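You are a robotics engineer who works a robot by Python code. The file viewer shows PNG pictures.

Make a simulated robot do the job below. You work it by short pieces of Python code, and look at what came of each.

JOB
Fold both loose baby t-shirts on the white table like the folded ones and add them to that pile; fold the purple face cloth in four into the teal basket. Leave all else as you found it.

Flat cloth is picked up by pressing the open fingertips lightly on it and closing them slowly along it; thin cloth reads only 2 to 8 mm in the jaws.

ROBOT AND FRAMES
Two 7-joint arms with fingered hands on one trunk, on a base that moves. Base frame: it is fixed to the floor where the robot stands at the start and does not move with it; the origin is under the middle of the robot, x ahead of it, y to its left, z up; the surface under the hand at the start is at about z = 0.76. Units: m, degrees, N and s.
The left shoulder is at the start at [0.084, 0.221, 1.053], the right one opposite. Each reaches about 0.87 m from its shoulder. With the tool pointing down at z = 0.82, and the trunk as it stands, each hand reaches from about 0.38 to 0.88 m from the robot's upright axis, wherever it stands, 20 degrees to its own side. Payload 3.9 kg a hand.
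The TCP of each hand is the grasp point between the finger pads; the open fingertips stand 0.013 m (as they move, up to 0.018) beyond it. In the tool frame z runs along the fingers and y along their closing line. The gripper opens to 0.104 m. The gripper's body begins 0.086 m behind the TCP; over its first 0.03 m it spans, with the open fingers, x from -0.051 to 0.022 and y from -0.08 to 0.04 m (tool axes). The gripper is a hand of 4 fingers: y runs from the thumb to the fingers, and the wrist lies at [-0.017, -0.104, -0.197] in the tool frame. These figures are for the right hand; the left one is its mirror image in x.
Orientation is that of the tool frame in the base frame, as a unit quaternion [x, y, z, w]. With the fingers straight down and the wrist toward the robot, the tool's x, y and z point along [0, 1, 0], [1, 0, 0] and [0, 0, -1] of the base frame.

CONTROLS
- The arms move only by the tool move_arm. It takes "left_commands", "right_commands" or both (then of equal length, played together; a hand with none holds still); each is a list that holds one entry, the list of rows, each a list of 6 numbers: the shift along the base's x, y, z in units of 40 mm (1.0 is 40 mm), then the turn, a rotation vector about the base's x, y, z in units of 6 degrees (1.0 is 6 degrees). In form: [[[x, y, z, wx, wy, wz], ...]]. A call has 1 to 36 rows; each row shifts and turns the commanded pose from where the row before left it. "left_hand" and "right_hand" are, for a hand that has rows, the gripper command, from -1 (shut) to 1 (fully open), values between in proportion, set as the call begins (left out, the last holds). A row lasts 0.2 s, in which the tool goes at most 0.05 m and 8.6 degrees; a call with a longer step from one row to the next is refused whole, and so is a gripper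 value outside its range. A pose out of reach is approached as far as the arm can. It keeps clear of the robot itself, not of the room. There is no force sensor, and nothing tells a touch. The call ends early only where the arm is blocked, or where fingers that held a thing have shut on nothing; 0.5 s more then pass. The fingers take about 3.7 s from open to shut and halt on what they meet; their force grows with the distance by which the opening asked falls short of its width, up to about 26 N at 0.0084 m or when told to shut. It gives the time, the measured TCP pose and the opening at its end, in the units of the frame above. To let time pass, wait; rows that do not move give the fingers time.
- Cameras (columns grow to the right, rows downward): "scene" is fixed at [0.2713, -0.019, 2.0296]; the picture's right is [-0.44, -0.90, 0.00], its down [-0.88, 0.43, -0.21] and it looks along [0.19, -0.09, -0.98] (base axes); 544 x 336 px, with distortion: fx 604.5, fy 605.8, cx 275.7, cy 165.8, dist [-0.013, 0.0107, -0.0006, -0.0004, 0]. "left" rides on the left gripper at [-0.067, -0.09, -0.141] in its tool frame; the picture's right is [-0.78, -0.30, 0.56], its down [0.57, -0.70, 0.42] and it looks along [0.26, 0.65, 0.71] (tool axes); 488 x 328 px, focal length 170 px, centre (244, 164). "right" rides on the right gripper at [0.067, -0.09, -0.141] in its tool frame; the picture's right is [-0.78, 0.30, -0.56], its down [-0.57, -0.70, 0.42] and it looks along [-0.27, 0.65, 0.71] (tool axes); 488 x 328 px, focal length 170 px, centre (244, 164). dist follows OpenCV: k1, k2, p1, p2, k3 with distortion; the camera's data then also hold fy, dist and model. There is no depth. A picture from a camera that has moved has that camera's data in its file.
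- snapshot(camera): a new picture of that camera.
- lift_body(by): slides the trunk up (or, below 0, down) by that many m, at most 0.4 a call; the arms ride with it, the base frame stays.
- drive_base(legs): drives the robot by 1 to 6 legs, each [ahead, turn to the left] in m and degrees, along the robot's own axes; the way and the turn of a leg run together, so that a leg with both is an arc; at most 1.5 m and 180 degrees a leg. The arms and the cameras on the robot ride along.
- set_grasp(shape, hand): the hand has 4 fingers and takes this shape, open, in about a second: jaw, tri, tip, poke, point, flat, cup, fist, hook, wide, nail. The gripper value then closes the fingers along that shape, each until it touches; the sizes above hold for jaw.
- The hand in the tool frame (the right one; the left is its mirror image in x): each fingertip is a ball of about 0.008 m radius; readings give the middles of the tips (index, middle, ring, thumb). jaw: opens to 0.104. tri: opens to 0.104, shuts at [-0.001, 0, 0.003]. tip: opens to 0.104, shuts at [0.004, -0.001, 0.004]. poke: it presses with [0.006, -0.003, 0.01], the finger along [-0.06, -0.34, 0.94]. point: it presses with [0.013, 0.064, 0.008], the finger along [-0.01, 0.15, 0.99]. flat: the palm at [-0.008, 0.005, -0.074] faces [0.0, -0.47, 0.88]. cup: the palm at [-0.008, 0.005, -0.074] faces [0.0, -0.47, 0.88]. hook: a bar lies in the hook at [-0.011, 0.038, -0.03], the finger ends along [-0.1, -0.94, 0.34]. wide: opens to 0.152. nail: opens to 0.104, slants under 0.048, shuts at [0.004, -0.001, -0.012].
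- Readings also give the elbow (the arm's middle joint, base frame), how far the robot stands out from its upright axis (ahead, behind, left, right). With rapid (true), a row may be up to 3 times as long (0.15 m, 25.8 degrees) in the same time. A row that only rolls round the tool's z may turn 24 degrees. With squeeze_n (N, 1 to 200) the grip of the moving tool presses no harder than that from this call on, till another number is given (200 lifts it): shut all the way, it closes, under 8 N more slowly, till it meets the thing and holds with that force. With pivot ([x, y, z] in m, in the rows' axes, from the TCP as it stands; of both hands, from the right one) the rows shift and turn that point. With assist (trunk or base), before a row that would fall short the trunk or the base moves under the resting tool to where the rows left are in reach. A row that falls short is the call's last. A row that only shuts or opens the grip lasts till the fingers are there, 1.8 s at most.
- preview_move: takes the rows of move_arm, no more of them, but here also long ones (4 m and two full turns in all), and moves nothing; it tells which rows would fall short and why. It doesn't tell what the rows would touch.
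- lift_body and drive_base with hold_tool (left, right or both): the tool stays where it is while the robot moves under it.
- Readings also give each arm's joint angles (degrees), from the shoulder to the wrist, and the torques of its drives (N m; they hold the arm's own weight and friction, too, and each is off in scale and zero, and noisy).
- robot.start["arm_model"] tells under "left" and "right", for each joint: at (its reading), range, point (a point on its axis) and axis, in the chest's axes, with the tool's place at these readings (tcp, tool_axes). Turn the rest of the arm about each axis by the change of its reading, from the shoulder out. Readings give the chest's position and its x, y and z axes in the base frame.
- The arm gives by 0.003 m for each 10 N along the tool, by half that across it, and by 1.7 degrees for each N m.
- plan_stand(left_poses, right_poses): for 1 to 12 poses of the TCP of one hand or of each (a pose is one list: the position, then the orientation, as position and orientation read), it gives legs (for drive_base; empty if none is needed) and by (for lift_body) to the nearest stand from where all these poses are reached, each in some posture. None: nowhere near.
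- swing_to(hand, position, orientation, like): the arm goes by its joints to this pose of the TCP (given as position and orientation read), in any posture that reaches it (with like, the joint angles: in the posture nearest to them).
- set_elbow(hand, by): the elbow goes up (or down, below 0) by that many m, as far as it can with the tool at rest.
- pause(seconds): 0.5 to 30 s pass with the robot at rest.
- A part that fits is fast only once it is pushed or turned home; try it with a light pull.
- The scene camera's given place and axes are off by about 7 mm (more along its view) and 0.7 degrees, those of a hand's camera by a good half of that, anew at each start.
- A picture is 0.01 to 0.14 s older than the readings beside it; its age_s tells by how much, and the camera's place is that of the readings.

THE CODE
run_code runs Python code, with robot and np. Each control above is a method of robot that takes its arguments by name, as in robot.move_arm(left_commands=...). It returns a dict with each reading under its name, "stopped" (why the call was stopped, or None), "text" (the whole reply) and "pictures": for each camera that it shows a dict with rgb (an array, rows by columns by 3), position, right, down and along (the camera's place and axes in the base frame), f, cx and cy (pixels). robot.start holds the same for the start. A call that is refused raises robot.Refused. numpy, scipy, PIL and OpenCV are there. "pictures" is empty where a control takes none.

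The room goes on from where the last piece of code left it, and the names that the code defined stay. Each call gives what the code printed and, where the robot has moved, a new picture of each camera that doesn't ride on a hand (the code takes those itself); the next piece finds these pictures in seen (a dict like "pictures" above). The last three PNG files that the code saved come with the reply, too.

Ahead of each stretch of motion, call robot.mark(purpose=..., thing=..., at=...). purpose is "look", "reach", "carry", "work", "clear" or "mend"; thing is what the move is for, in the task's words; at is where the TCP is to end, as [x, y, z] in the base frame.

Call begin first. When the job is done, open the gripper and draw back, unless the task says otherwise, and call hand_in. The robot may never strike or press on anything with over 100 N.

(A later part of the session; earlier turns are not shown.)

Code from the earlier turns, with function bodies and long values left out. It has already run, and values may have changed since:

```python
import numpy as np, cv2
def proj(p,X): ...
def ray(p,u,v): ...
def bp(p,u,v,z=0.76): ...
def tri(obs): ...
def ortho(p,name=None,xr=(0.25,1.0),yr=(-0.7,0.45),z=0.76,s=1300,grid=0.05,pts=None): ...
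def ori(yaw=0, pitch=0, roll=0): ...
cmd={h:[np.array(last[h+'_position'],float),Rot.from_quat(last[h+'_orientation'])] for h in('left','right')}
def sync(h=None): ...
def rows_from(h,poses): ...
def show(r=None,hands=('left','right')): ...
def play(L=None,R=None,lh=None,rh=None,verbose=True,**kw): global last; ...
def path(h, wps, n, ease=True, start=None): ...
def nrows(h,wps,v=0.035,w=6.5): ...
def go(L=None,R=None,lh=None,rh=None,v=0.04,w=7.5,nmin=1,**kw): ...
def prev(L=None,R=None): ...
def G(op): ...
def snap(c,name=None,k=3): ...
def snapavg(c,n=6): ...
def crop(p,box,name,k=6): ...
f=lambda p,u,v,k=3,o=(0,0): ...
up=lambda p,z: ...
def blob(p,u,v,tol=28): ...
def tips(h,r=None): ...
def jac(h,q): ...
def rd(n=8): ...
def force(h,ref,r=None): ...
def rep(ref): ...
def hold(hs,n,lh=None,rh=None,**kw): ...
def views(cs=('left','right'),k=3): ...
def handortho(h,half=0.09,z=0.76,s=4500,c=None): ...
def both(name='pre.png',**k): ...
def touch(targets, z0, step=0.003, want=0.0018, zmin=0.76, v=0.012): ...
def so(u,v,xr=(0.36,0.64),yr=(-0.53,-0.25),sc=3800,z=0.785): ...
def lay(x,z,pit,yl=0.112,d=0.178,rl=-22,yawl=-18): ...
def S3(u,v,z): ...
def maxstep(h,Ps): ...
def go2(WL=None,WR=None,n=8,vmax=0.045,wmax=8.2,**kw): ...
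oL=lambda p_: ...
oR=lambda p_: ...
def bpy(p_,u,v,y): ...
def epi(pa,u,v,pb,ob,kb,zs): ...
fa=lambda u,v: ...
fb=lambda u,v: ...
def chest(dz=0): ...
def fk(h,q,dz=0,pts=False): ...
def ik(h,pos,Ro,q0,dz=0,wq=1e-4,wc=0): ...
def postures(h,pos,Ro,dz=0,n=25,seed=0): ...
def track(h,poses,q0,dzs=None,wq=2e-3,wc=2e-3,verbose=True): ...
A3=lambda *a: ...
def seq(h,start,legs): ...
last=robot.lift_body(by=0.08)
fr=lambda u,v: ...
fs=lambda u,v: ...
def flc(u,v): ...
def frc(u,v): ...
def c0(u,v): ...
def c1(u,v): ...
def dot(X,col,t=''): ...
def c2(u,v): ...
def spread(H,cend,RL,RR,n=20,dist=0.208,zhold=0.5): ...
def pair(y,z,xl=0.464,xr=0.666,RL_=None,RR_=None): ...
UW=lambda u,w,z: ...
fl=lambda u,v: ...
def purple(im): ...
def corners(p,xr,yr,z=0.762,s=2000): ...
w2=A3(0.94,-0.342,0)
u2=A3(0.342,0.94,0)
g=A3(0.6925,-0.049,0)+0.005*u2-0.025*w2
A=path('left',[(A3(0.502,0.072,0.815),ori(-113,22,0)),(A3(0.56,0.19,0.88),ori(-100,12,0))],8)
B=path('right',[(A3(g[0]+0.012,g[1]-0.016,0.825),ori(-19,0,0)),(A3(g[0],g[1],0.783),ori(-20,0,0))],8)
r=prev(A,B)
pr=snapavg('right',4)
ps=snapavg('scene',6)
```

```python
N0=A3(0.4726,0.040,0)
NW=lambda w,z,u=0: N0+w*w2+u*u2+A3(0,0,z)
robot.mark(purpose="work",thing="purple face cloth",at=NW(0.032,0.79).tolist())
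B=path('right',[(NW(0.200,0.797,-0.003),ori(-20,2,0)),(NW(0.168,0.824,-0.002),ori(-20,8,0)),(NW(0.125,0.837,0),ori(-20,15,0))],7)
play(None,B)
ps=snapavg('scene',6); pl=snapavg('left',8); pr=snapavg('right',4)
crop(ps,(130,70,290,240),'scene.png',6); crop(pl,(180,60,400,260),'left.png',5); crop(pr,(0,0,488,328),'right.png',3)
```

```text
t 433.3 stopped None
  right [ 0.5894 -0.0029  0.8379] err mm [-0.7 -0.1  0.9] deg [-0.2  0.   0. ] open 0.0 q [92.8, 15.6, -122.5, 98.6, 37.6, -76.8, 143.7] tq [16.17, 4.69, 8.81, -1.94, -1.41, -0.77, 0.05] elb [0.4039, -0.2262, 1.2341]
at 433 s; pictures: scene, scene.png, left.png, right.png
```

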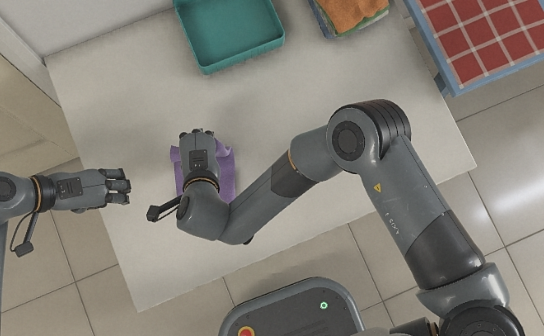

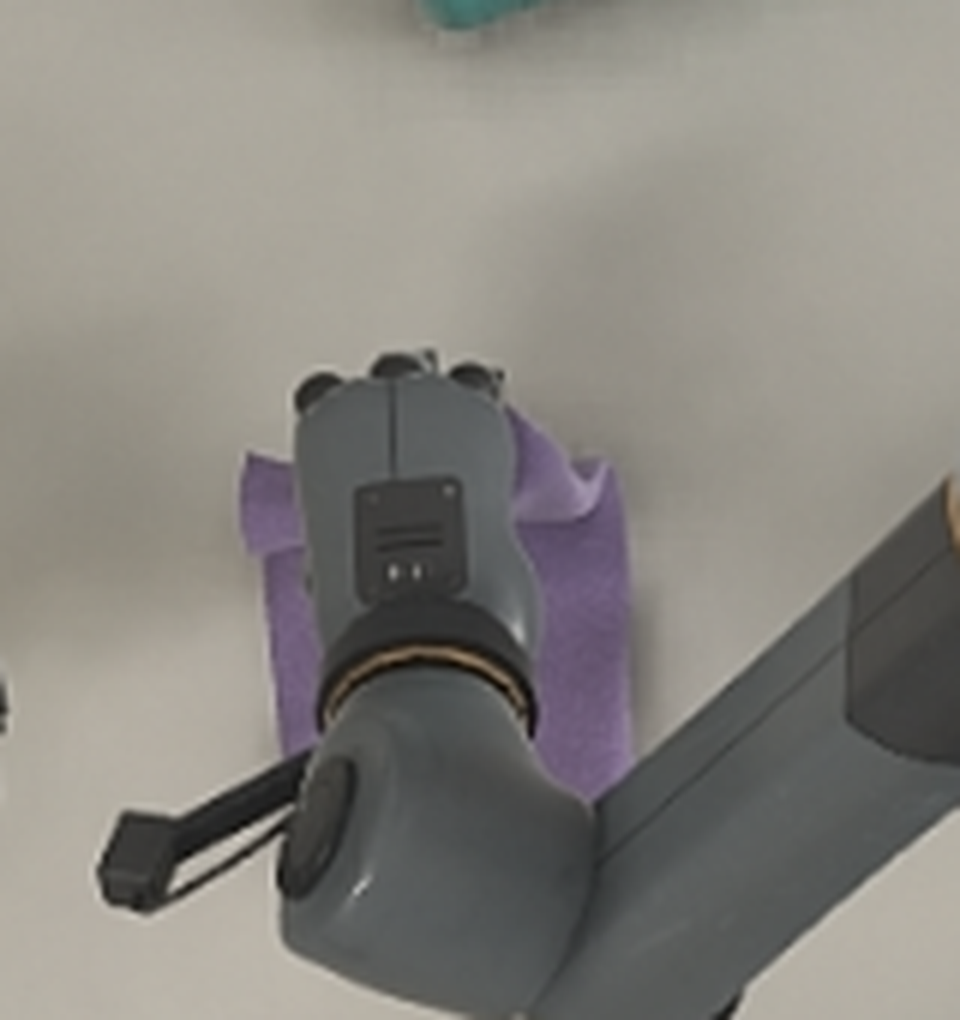

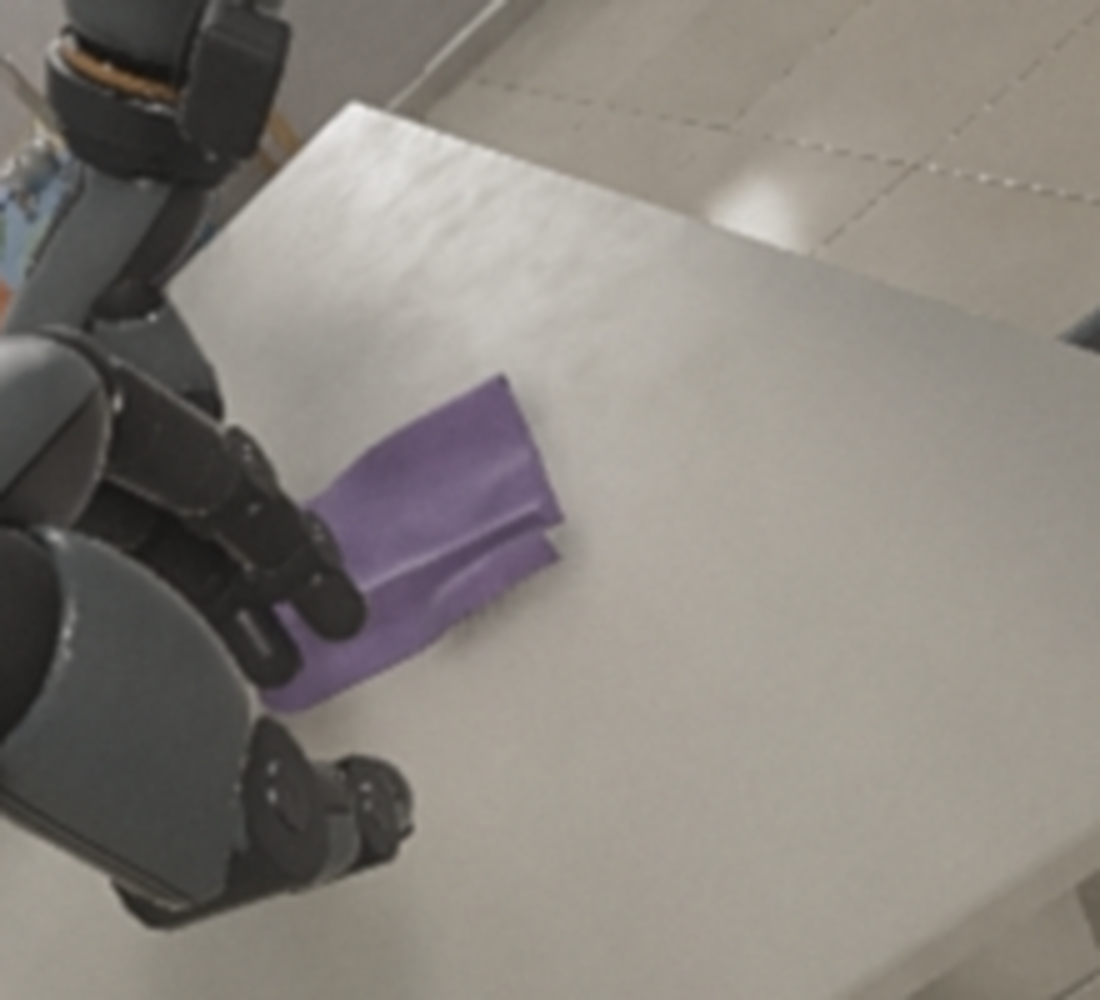

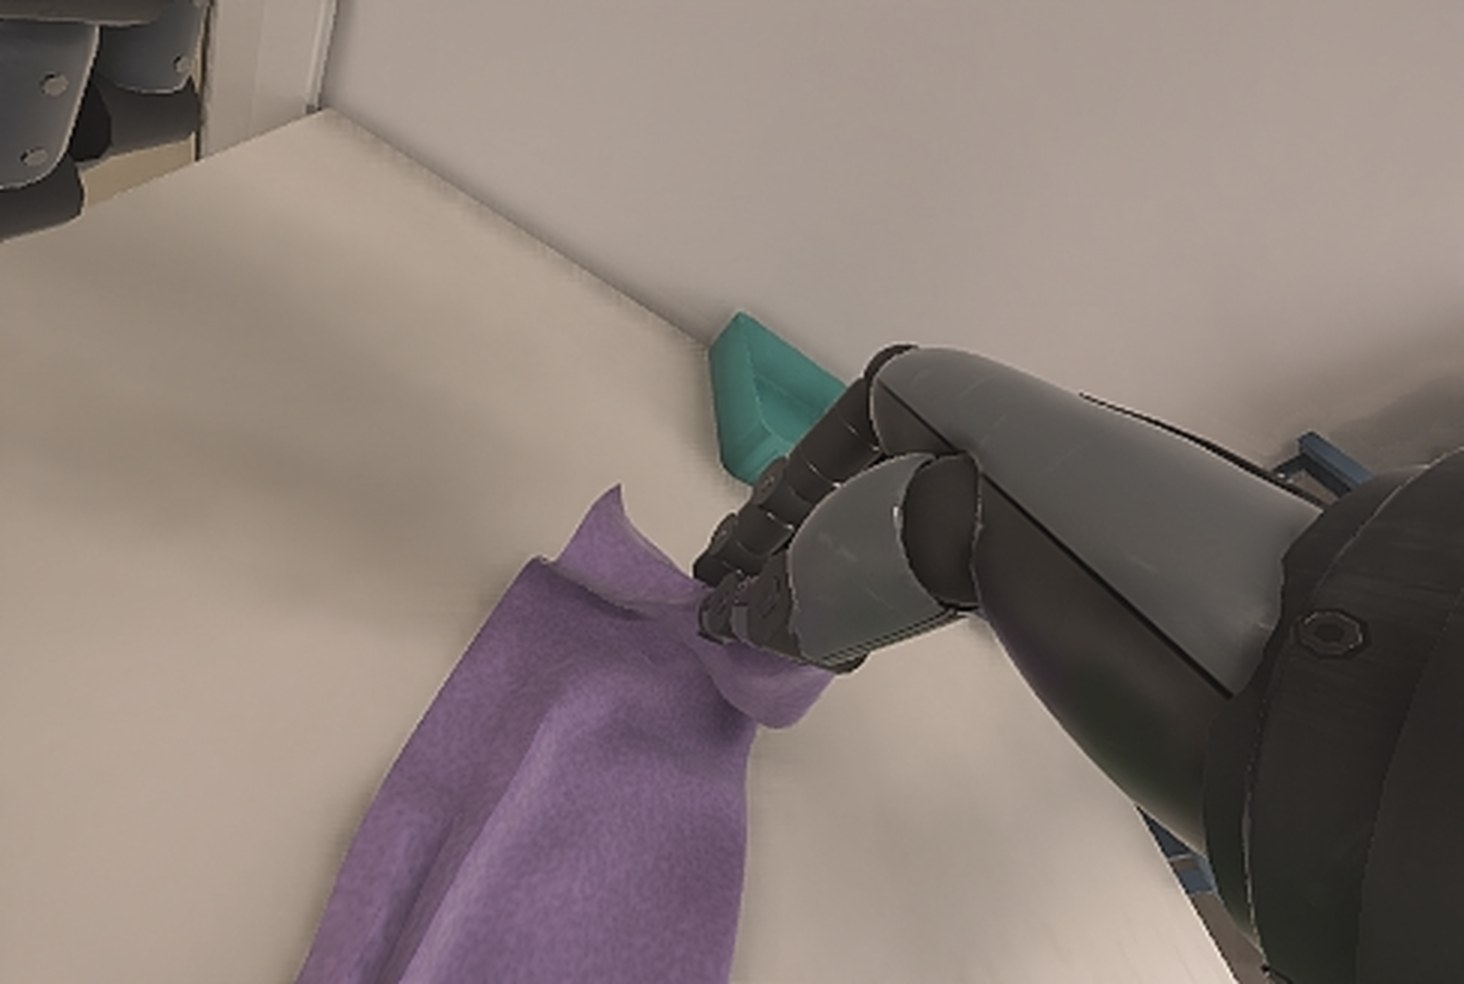

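```python
B=path('right',[(NW(0.075,0.826,0),ori(-20,23,0)),(NW(0.042,0.806,0),ori(-20,30,0)),(NW(0.027,0.792,0),ori(-20,33,0))],7)
r=prev(None,B); o=track('right',B,last['right_joint angles'])
if 'every row is in reach' in r['text']:
    robot.mark(purpose="work",thing="purple face cloth",at=NW(0.027,0.792).tolist())
    play(None,B)
    ps=snapavg('scene',6); pl=snapavg('left',8); pr=snapavg('right',4)
    crop(ps,(150,110,290,250),'scene.png',7); crop(pl,(180,60,400,260),'left.png',5); crop(pr,(0,0,488,328),'right.png',3)
```

```text
every row is in reach
right fingertips at the last pose, as now bent (base frame): [[0.505, 0.036, 0.791], [0.5, 0.018, 0.792], [0.488, 0.003, 0.793], [0.491, 0.031, 0.784]]
right max err 0.0 min margin 10 max step 11 end [  43.    9. -102.   84.  -20. -104.  122.] margin 11
t 435.3 stopped None
  right [0.4979 0.0312 0.792 ] err mm [-0.1  0.4  0. ] deg [-0.3  0.1 -0. ] open 0.0 q [68.3, 3.4, -121.6, 90.3, 13.4, -107.3, 144.9] tq [13.05, 0.22, 9.23, 2.25, -1.52, -0.92, 0.05] elb [0.3651, -0.201, 1.096]
at 435 s; pictures: scene, scene.png, left.png, right.png
```

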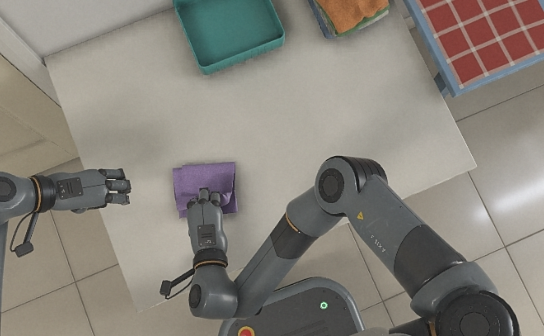

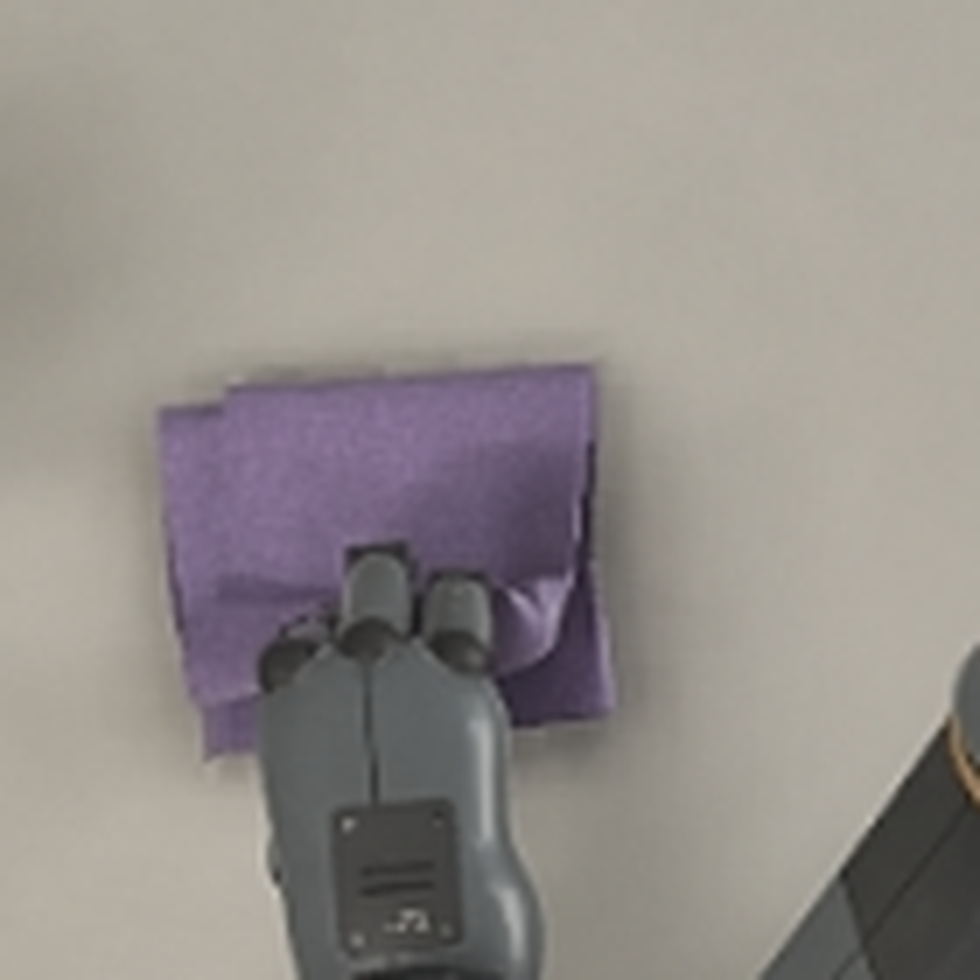

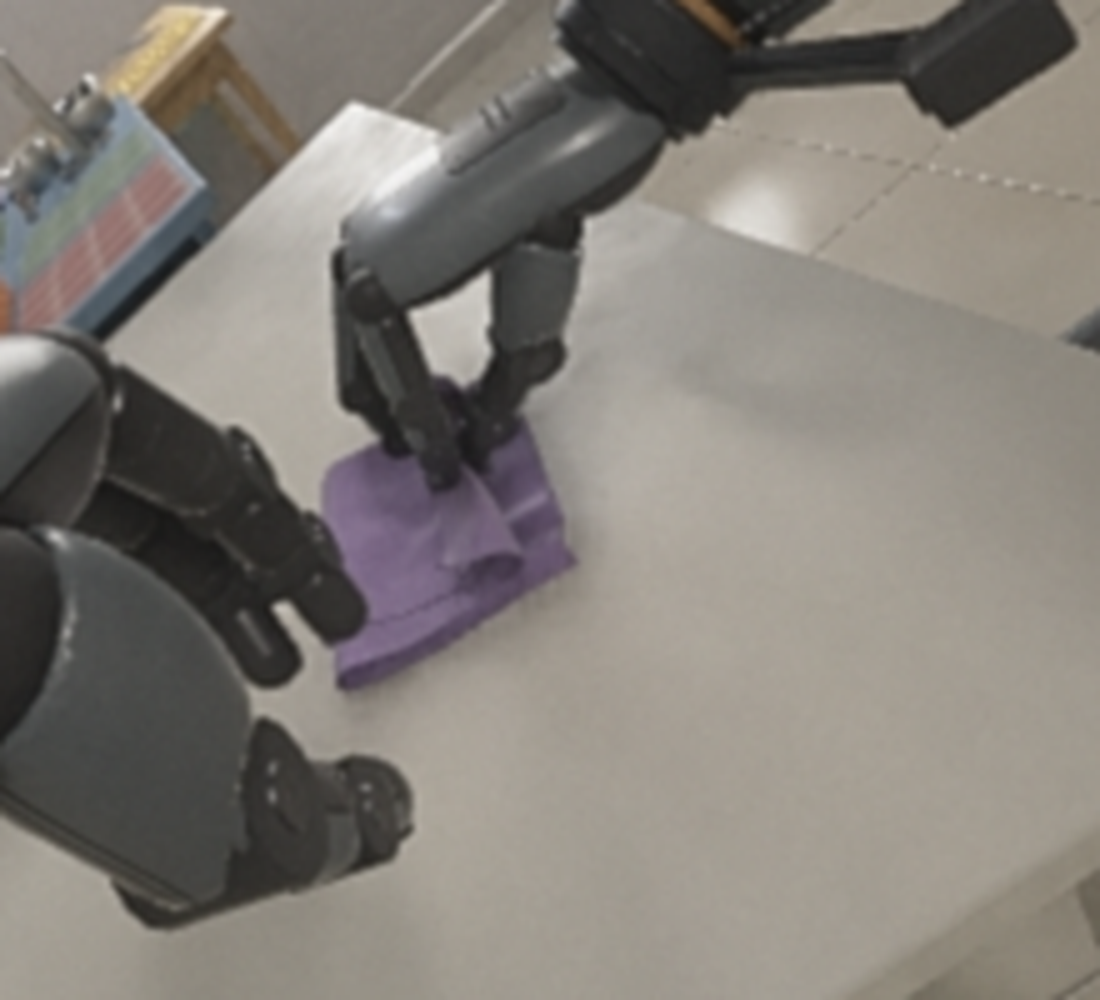

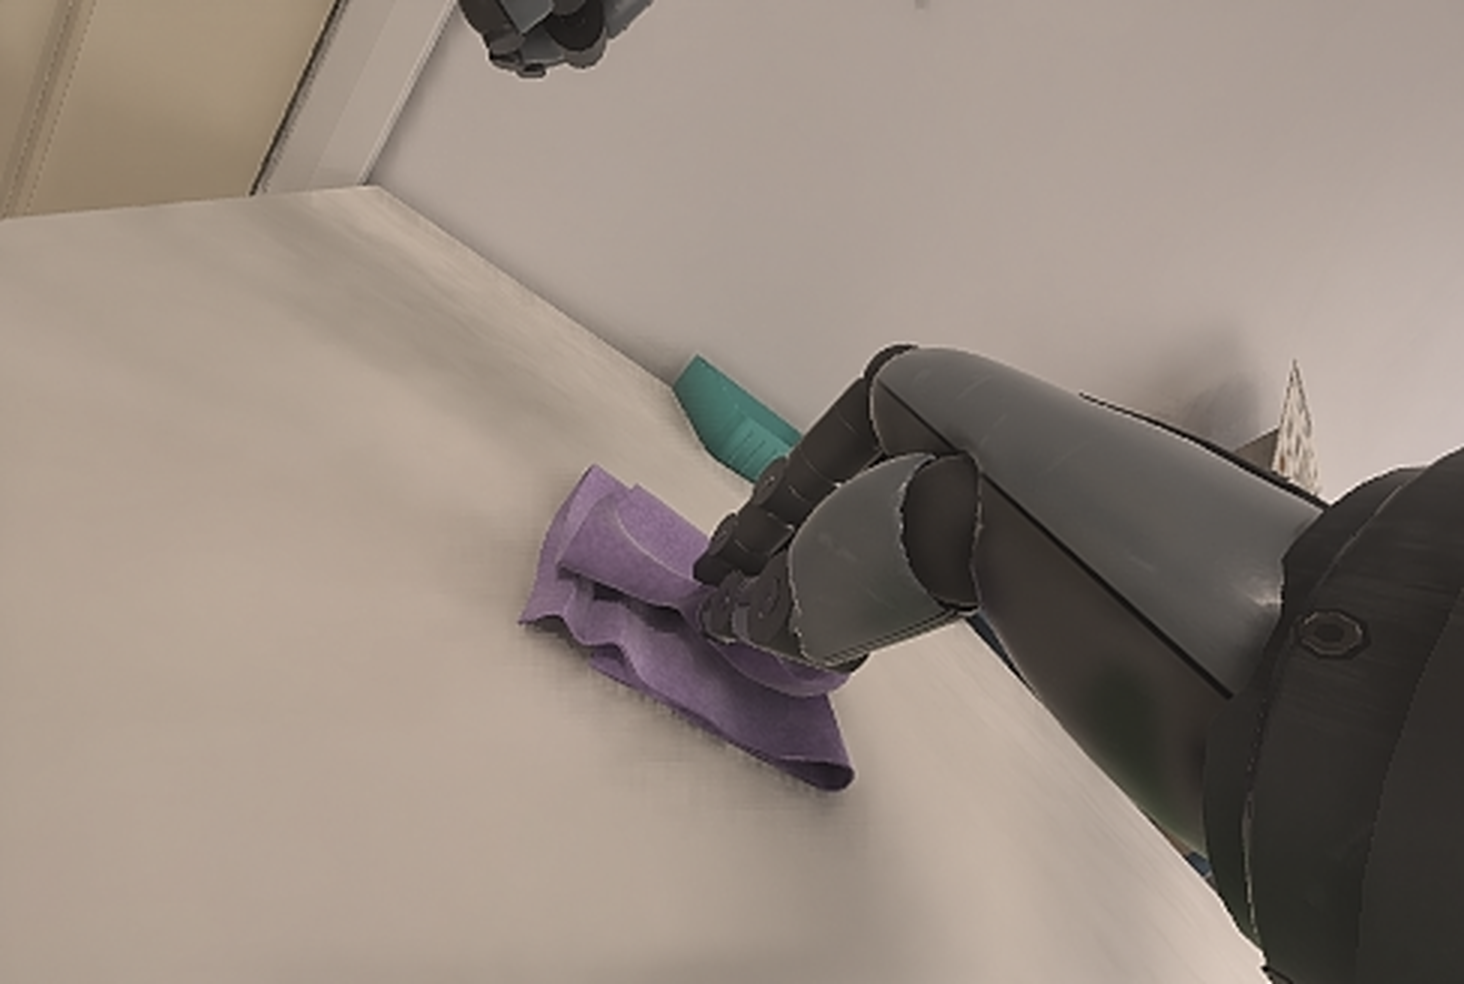

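```python
B=path('right',[(NW(0.033,0.797,-0.001),ori(-20,33,0)),(NW(0.039,0.794,-0.002),ori(-20,33,0))],3)
play(None,B,verbose=False)
hold('r',1,None,G(0.028))
ps=snapavg('scene',6); pl=snapavg('left',8); pr=snapavg('right',4)
crop(ps,(150,130,270,250),'scene.png',8); crop(pl,(230,110,320,210),'left.png',10); crop(pr,(150,130,320,290),'right.png',6)
```

```text
t 437.6 stopped None
  right [0.5091 0.0245 0.7944] err mm [ 0.5 -0.3  0.4] deg [-0.2  0.3 -0.1] open 0.0301 q [66.3, 5.9, -119.3, 90.0, 9.6, -106.3, 141.9] tq [12.83, -0.59, 9.14, 2.11, -1.59, -0.99, 0.03] elb [0.3631, -0.215, 1.0897]
at 438 s; pictures: scene, scene.png, left.png, right.png
```

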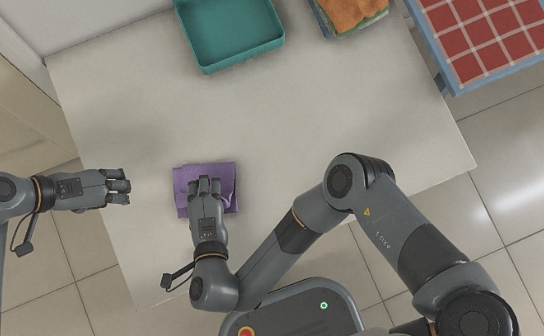

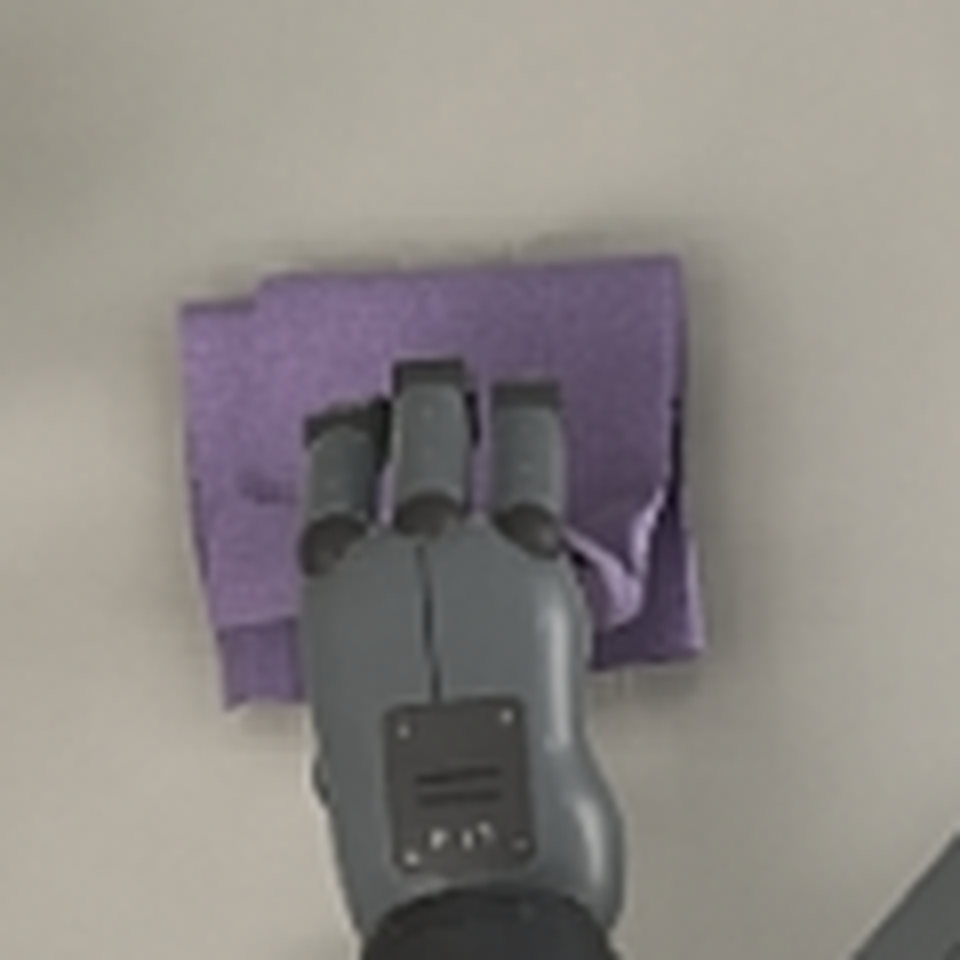

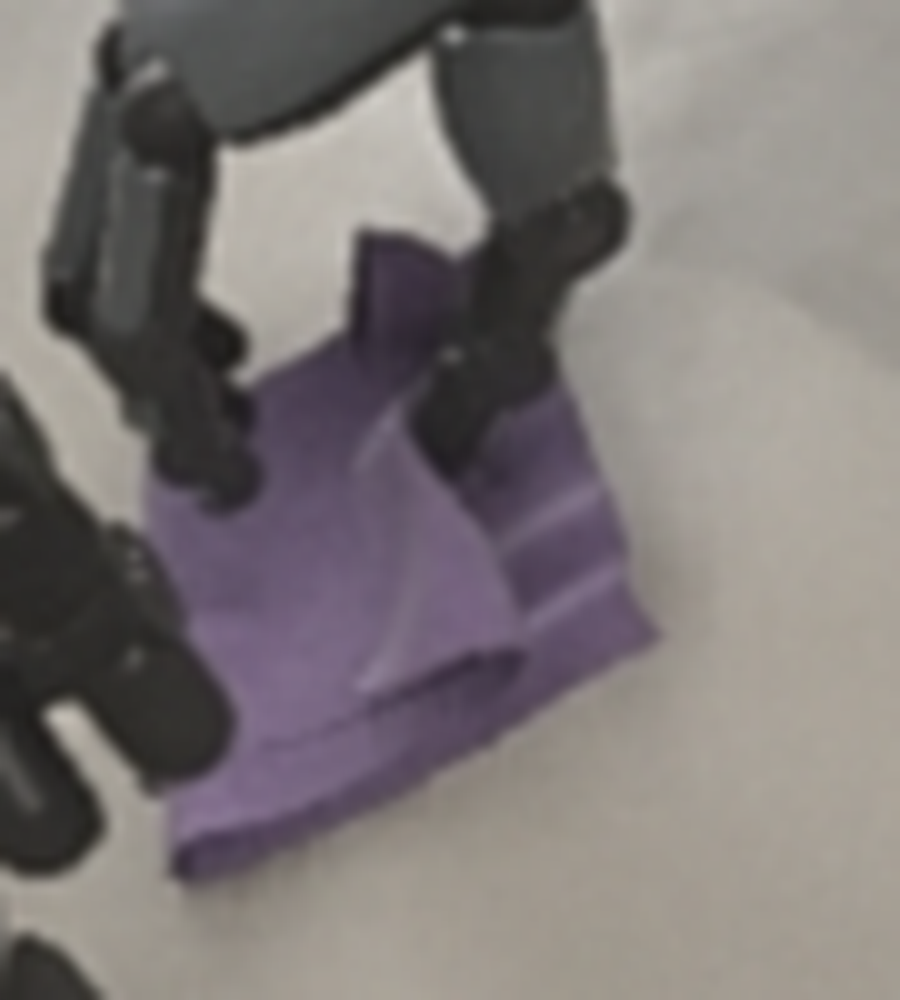

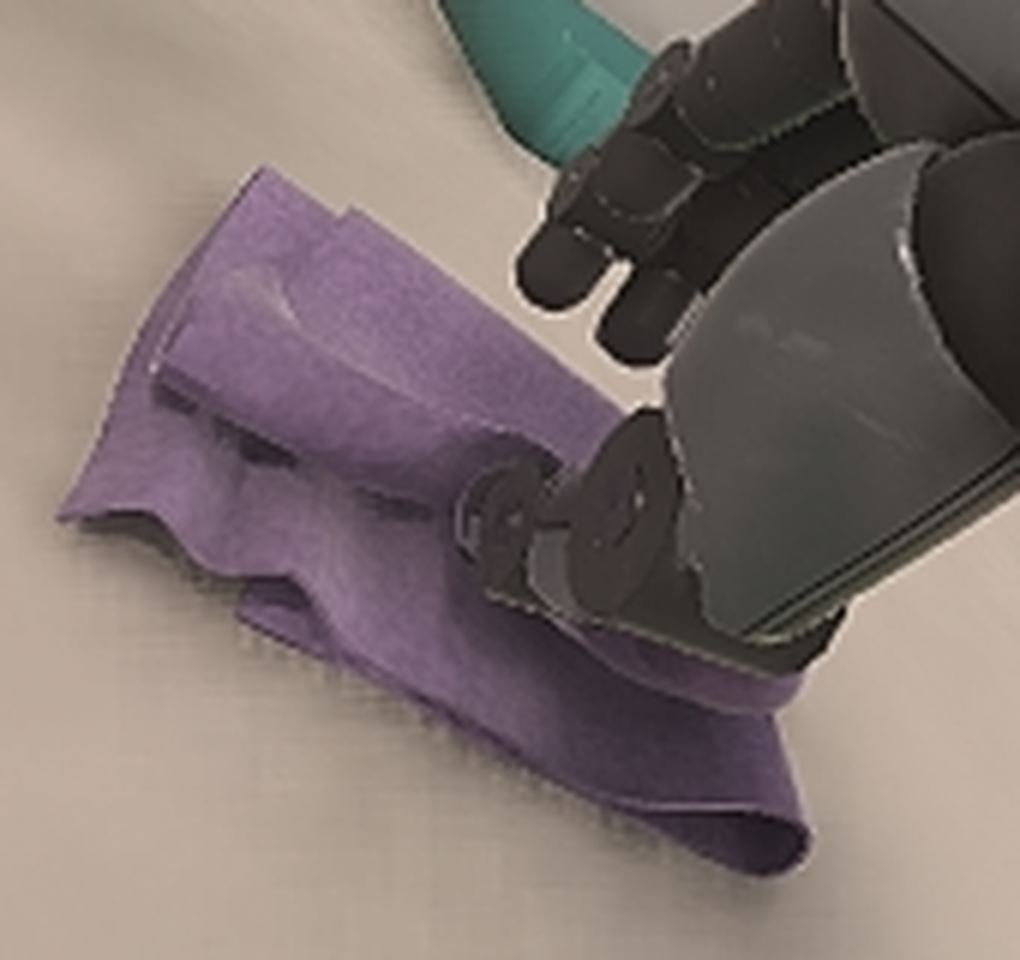

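```python
B=path('right',[(NW(0.044,0.790,0.005),ori(-20,16,0)),(NW(0.044,0.782,0.010),ori(-20,2,0))],5)
B+=path('right',[(NW(-0.036,0.783,0.010),ori(-20,2,0))],7,start=B[-1])
B+=path('right',[(NW(-0.040,0.812,0.008),ori(-20,6,0))],2,start=B[-1])
r=prev(None,B)
if 'every row is in reach' in r['text']:
    robot.mark(purpose="work",thing="purple face cloth",at=NW(-0.040,0.812,0.008).tolist())
    play(None,B)
    ps=snapavg('scene',6); pl=snapavg('left',8); pr=snapavg('right',4)
    crop(ps,(150,130,270,250),'scene.png',8); crop(pl,(230,110,330,210),'left.png',10); crop(pr,(150,100,320,260),'right.png',6)
```

```text
every row is in reach
right fingertips at the last pose, as now bent (base frame): [[0.462, 0.062, 0.811], [0.455, 0.043, 0.811], [0.448, 0.024, 0.814], [0.416, 0.069, 0.807]]
t 440.8 stopped None
  right [0.4381 0.0609 0.8126] err mm [ 0.4 -0.3  0.6] deg [ 0.1  0.2 -0.1] open 0.0293 q [66.5, 12.3, -105.3, 106.9, 25.3, -100.4, 135.6] tq [12.66, -0.67, 10.8, 3.28, -1.69, -0.7, -0.01] elb [0.37, -0.242, 1.102]
at 441 s; pictures: scene, scene.png, left.png, right.png
```

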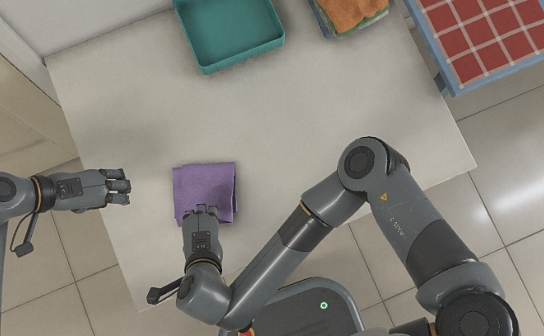

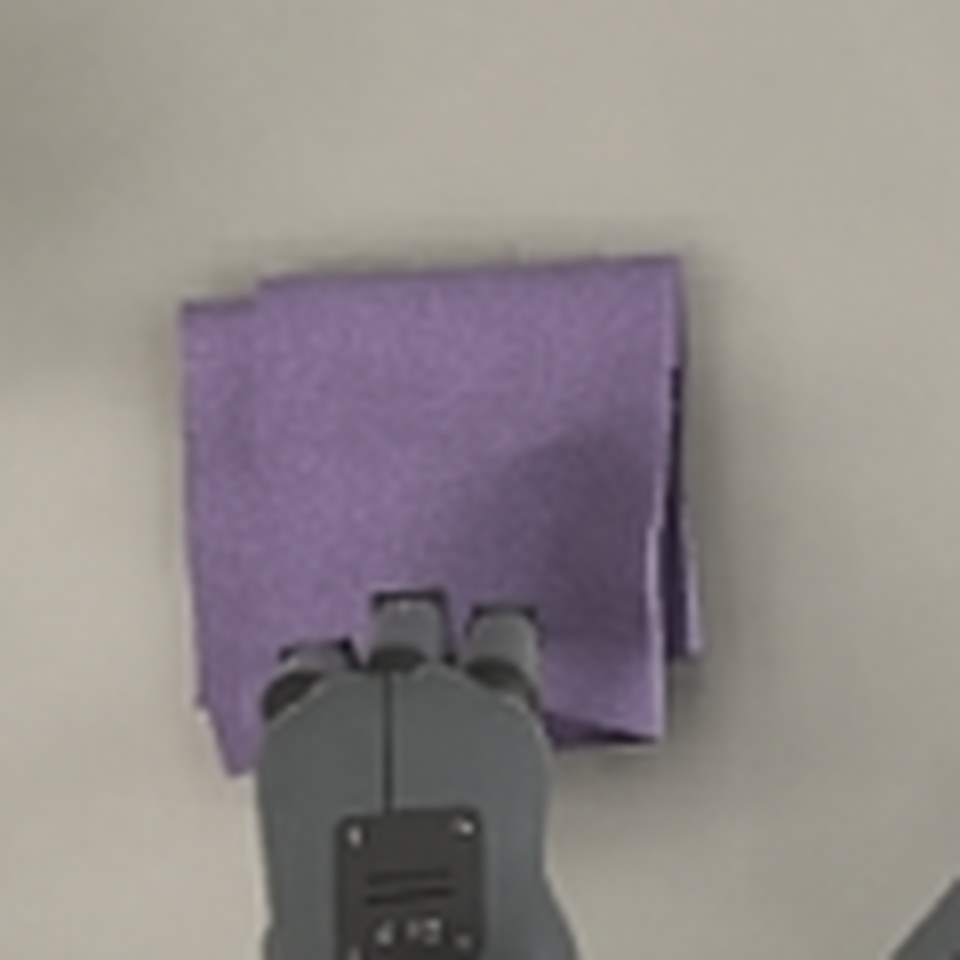

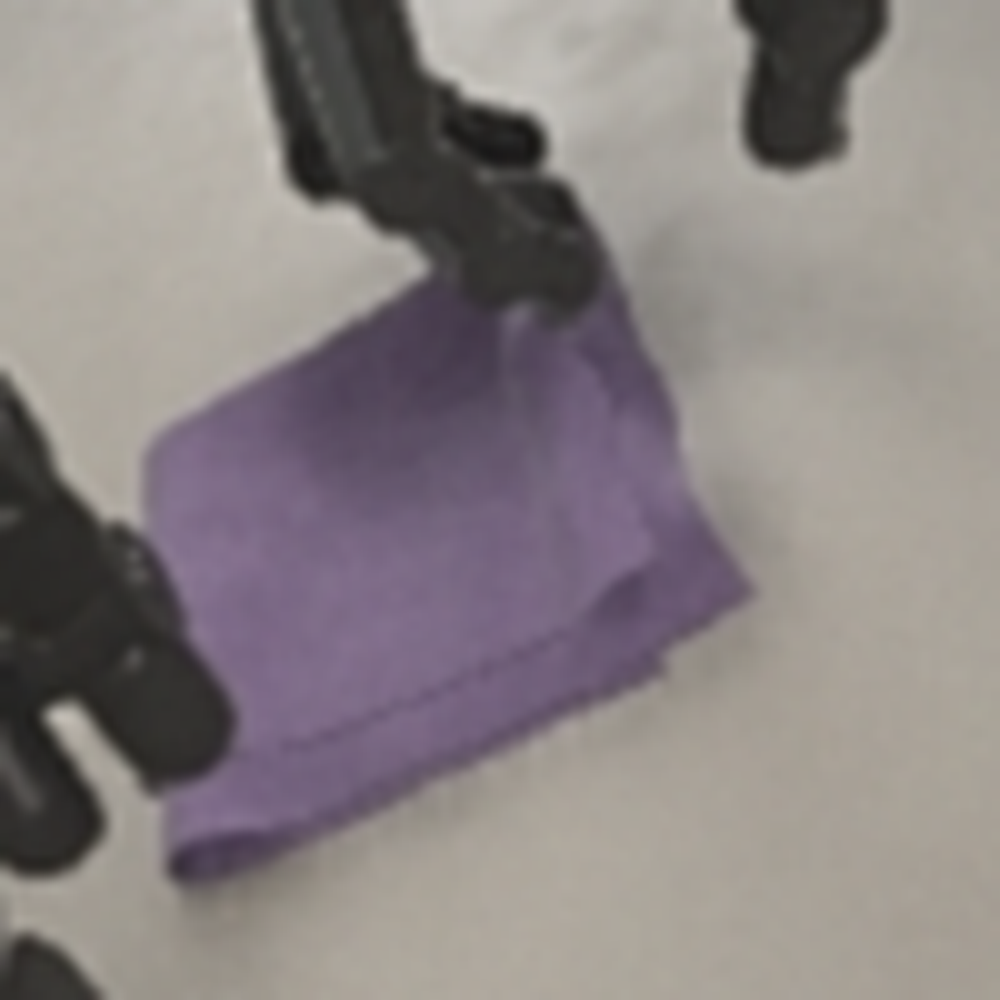

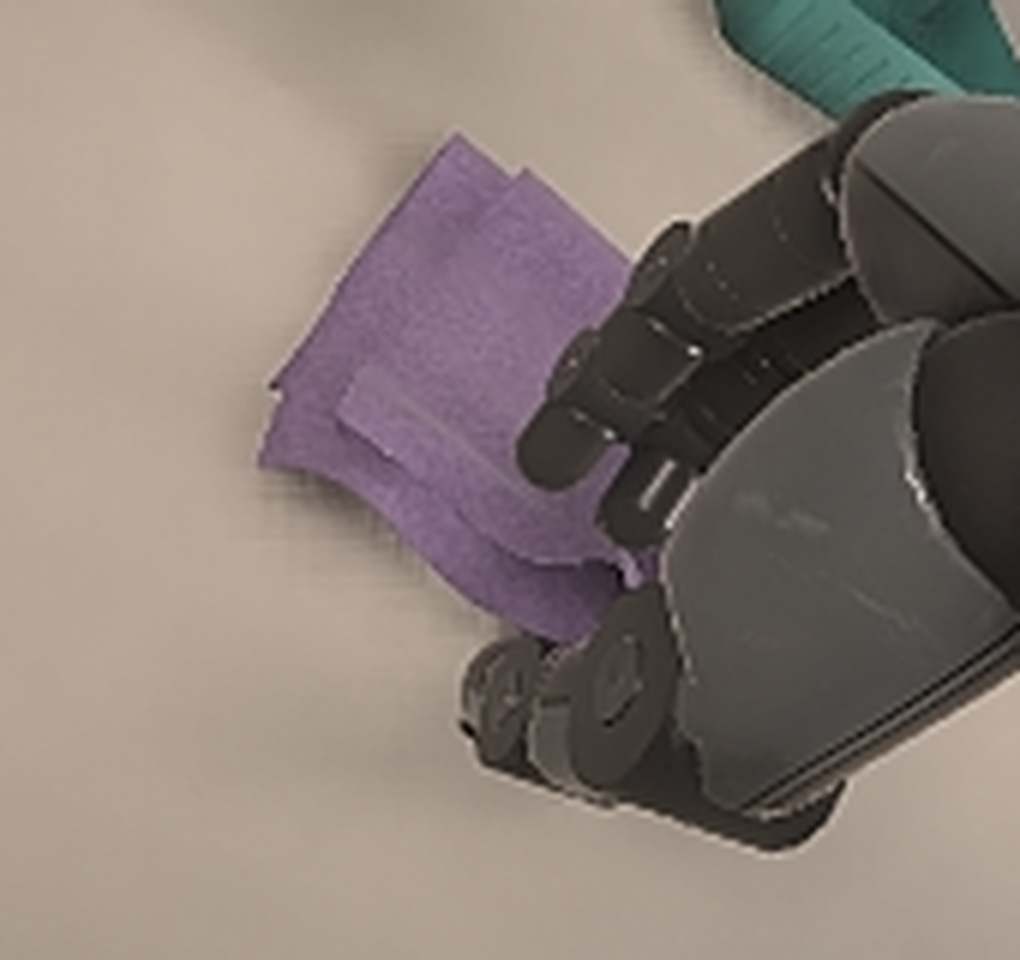

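```python
ps=snapavg('scene',8)
ortho(ps,'scene.png',xr=(0.70,1.0),yr=(-0.36,-0.02),s=2800,z=0.762,grid=0.02)
ortho(ps,'left.png',xr=(0.70,1.0),yr=(-0.36,-0.02),s=2800,z=0.81,grid=0.02)
fs=lambda u,v:f(ps,u,v,8,(150,130))[1:]
for nm,(u,v) in (('inner L',(181,303)),('outer L',(260,278)),('outer R',(682,255)),('near R',(662,740)),('near L',(228,776))): print(nm,np.round(bp(ps,*fs(u,v),0.77),4))
print(last['stands out'],last['robot x, y, heading'],last['chest position'])
for dz in (0,-0.12,-0.2,-0.26):
    for pt in (5,15,25):
        q,e,mg=ik('right',A3(0.872,-0.187,0.782),ori(-2,pt,0),[60,20,-90,30,0,-10,100],dz,wq=0,wc=1e-4)
        print(dz,pt,round(e,4),np.round(q),np.round(fk('right',q,dz,True)[2][3],2))
Rq=ori(-2,6,0).as_quat().tolist()
print(robot.plan_stand(right_poses=[[0.875,-0.187,0.782]+Rq,[0.78,-0.187,0.89]+Rq])['text'])
```

```text
inner L [0.6045 0.0638 0.77  ]
outer L [0.6014 0.0421 0.77  ]
outer R [ 0.5579 -0.0617  0.77  ]
near R [ 0.4431 -0.0019  0.77  ]
near L [0.4841 0.1039 0.77  ]
[0.57, 0.24, 0.53, 0.29] [0.0464, -0.0046, -5.2] [0.0424, -0.0074, 1.2219]
0 5 0.0458 [  73.    8. -126.   21.   89.  -16.   57.] [ 0.38 -0.22  1.12]
0 15 0.0317 [  69.    6. -147.   16.   66.   -6.   97.] [ 0.37 -0.23  1.1 ]
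0 25 0.0294 [  66.    9. -144.   11.   -2.   -8.  160.] [ 0.36 -0.24  1.09]
-0.12 5 0.011 [  81.   11. -104.   21.   89.  -31.   36.] [ 0.39 -0.22  1.05]
-0.12 15 0.0 [ 73.  21. -89.  37.  45. -27.  63.] [ 0.39 -0.27  1.03]
-0.12 25 0.0 [ 64.  24. -78.  42.   9. -25.  85.] [ 0.37 -0.3   1.  ]
-0.2 5 0.0 [ 85.  17. -87.  27.  78. -41.  34.] [ 0.4  -0.24  1.01]
-0.2 15 0.0 [ 79.  30. -88.  51.  49. -35.  63.] [ 0.39 -0.31  1.  ]
-0.2 25 0.0 [ 71.  33. -80.  57.  21. -33.  79.] [ 0.38 -0.33  0.97]
-0.26 5 0.0 [ 90.  23. -90.  35.  82. -45.  37.] [ 0.4  -0.26  0.98]
-0.26 15 0.0 [ 83.  34. -84.  56.  53. -41.  58.] [ 0.39 -0.32  0.97]
-0.26 25 0.0 [ 76.  38. -80.  63.  29. -38.  74.] [ 0.38 -0.35  0.94]
legs: [[0.0, -18.4], [0.2372, 0.0], [0.0, 18.4]]
by: 0.0
at 441 s; pictures: scene, scene.png, left.png
```

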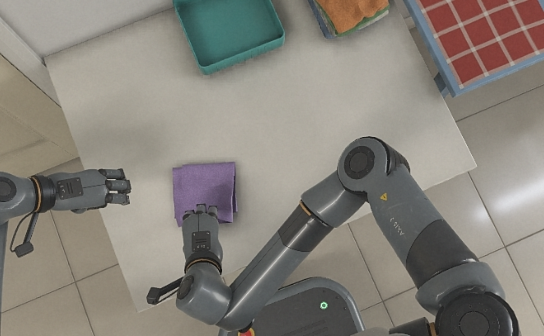

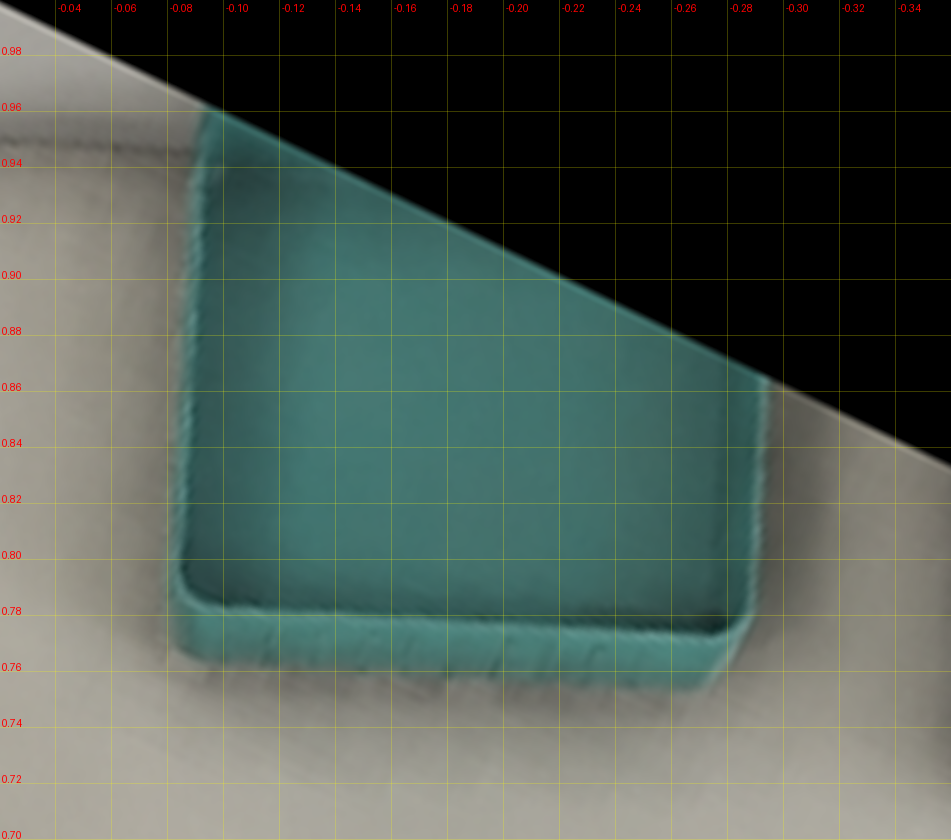

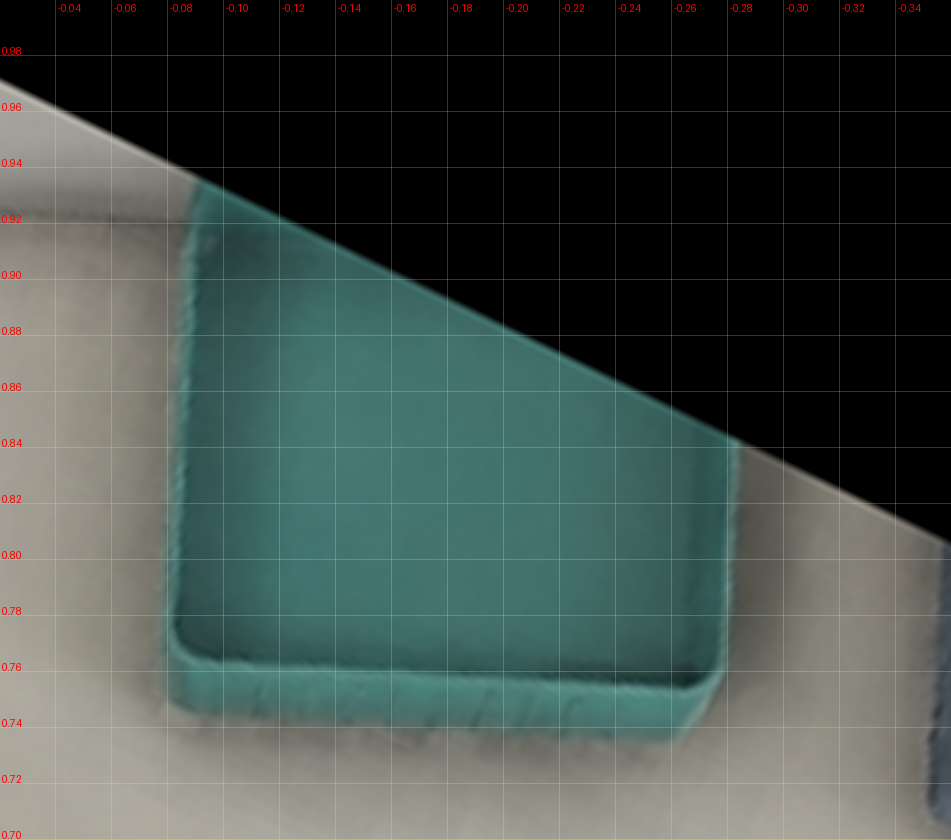

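```python
w3=A3(0.922,-0.386,0); u3=A3(0.386,0.922,0)
g=A3(0.573,-0.004,0)-0.002*u3-0.0125*w3; print(g)
robot.mark(purpose="reach",thing="purple face cloth",at=[float(g[0]),float(g[1]),0.770])
B=path('right',[(A3(0.50,0.028,0.822),ori(-22,3,0)),(A3(g[0],g[1],0.805),ori(-23,0,0))],7)
play(None,B,None,G(0.025))
keep={k:[cmd[k][0].copy(),cmd[k][1]] for k in cmd}
last=robot.lift_body(by=-0.21,hold_tool='both'); print(last['stopped'],last['chest position']); show(); sync()
pr=snapavg('right',6); ortho(pr,'right.png',xr=(0.44,0.66),yr=(-0.10,0.14),s=4000,grid=0.02,z=0.770,pts=tips('right')); print(np.round(tips('right'),4))
pl=snapavg('left',8); crop(pl,(210,90,330,210),'left.png',8)
```

```text
[ 0.560703 -0.001019  0.      ]
t 442.8 stopped None
  right [ 5.613e-01 -7.000e-04  8.057e-01] err mm [0.6 0.3 0.7] deg [-0.1 -0.1  0.2] open 0.0247 q [68.3, 23.2, -99.4, 96.4, 31.3, -81.9, 122.4] tq [15.56, 2.16, 11.2, 2.44, -1.91, -0.49, 0.04] elb [0.376, -0.2921, 1.1291]
None [0.0428, -0.0074, 1.0142]
t 446.3 stopped None
  left [0.5595 0.1899 0.8808] err mm [-0.5 -0.1  0.8] deg [-0.3  0.   0.1] open 0.0256 q [37.7, 75.1, -30.3, 86.6, -50.7, 85.8, 100.7] tq [13.25, 10.52, 7.93, -0.25, 1.47, -0.26, -0.14] elb [0.289, 0.4549, 0.9779]
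  right [ 0.5615 -0.001   0.8056] err mm [0.8 0.  0.6] deg [-0.  -0.2  0.2] open 0.0247 q [82.8, 34.2, -81.0, 115.1, 50.8, -98.2, 114.8] tq [16.2, 3.57, 12.8, 0.22, -2.07, -0.21, 0.02] elb [0.3899, -0.321, 1.0181]
[[ 0.5836 -0.0009  0.802 ]
 [ 0.5748 -0.0192  0.8024]
 [ 0.5684 -0.038   0.8043]
 [ 0.5426  0.0072  0.8026]]
at 446 s; pictures: scene, right.png, left.png
```

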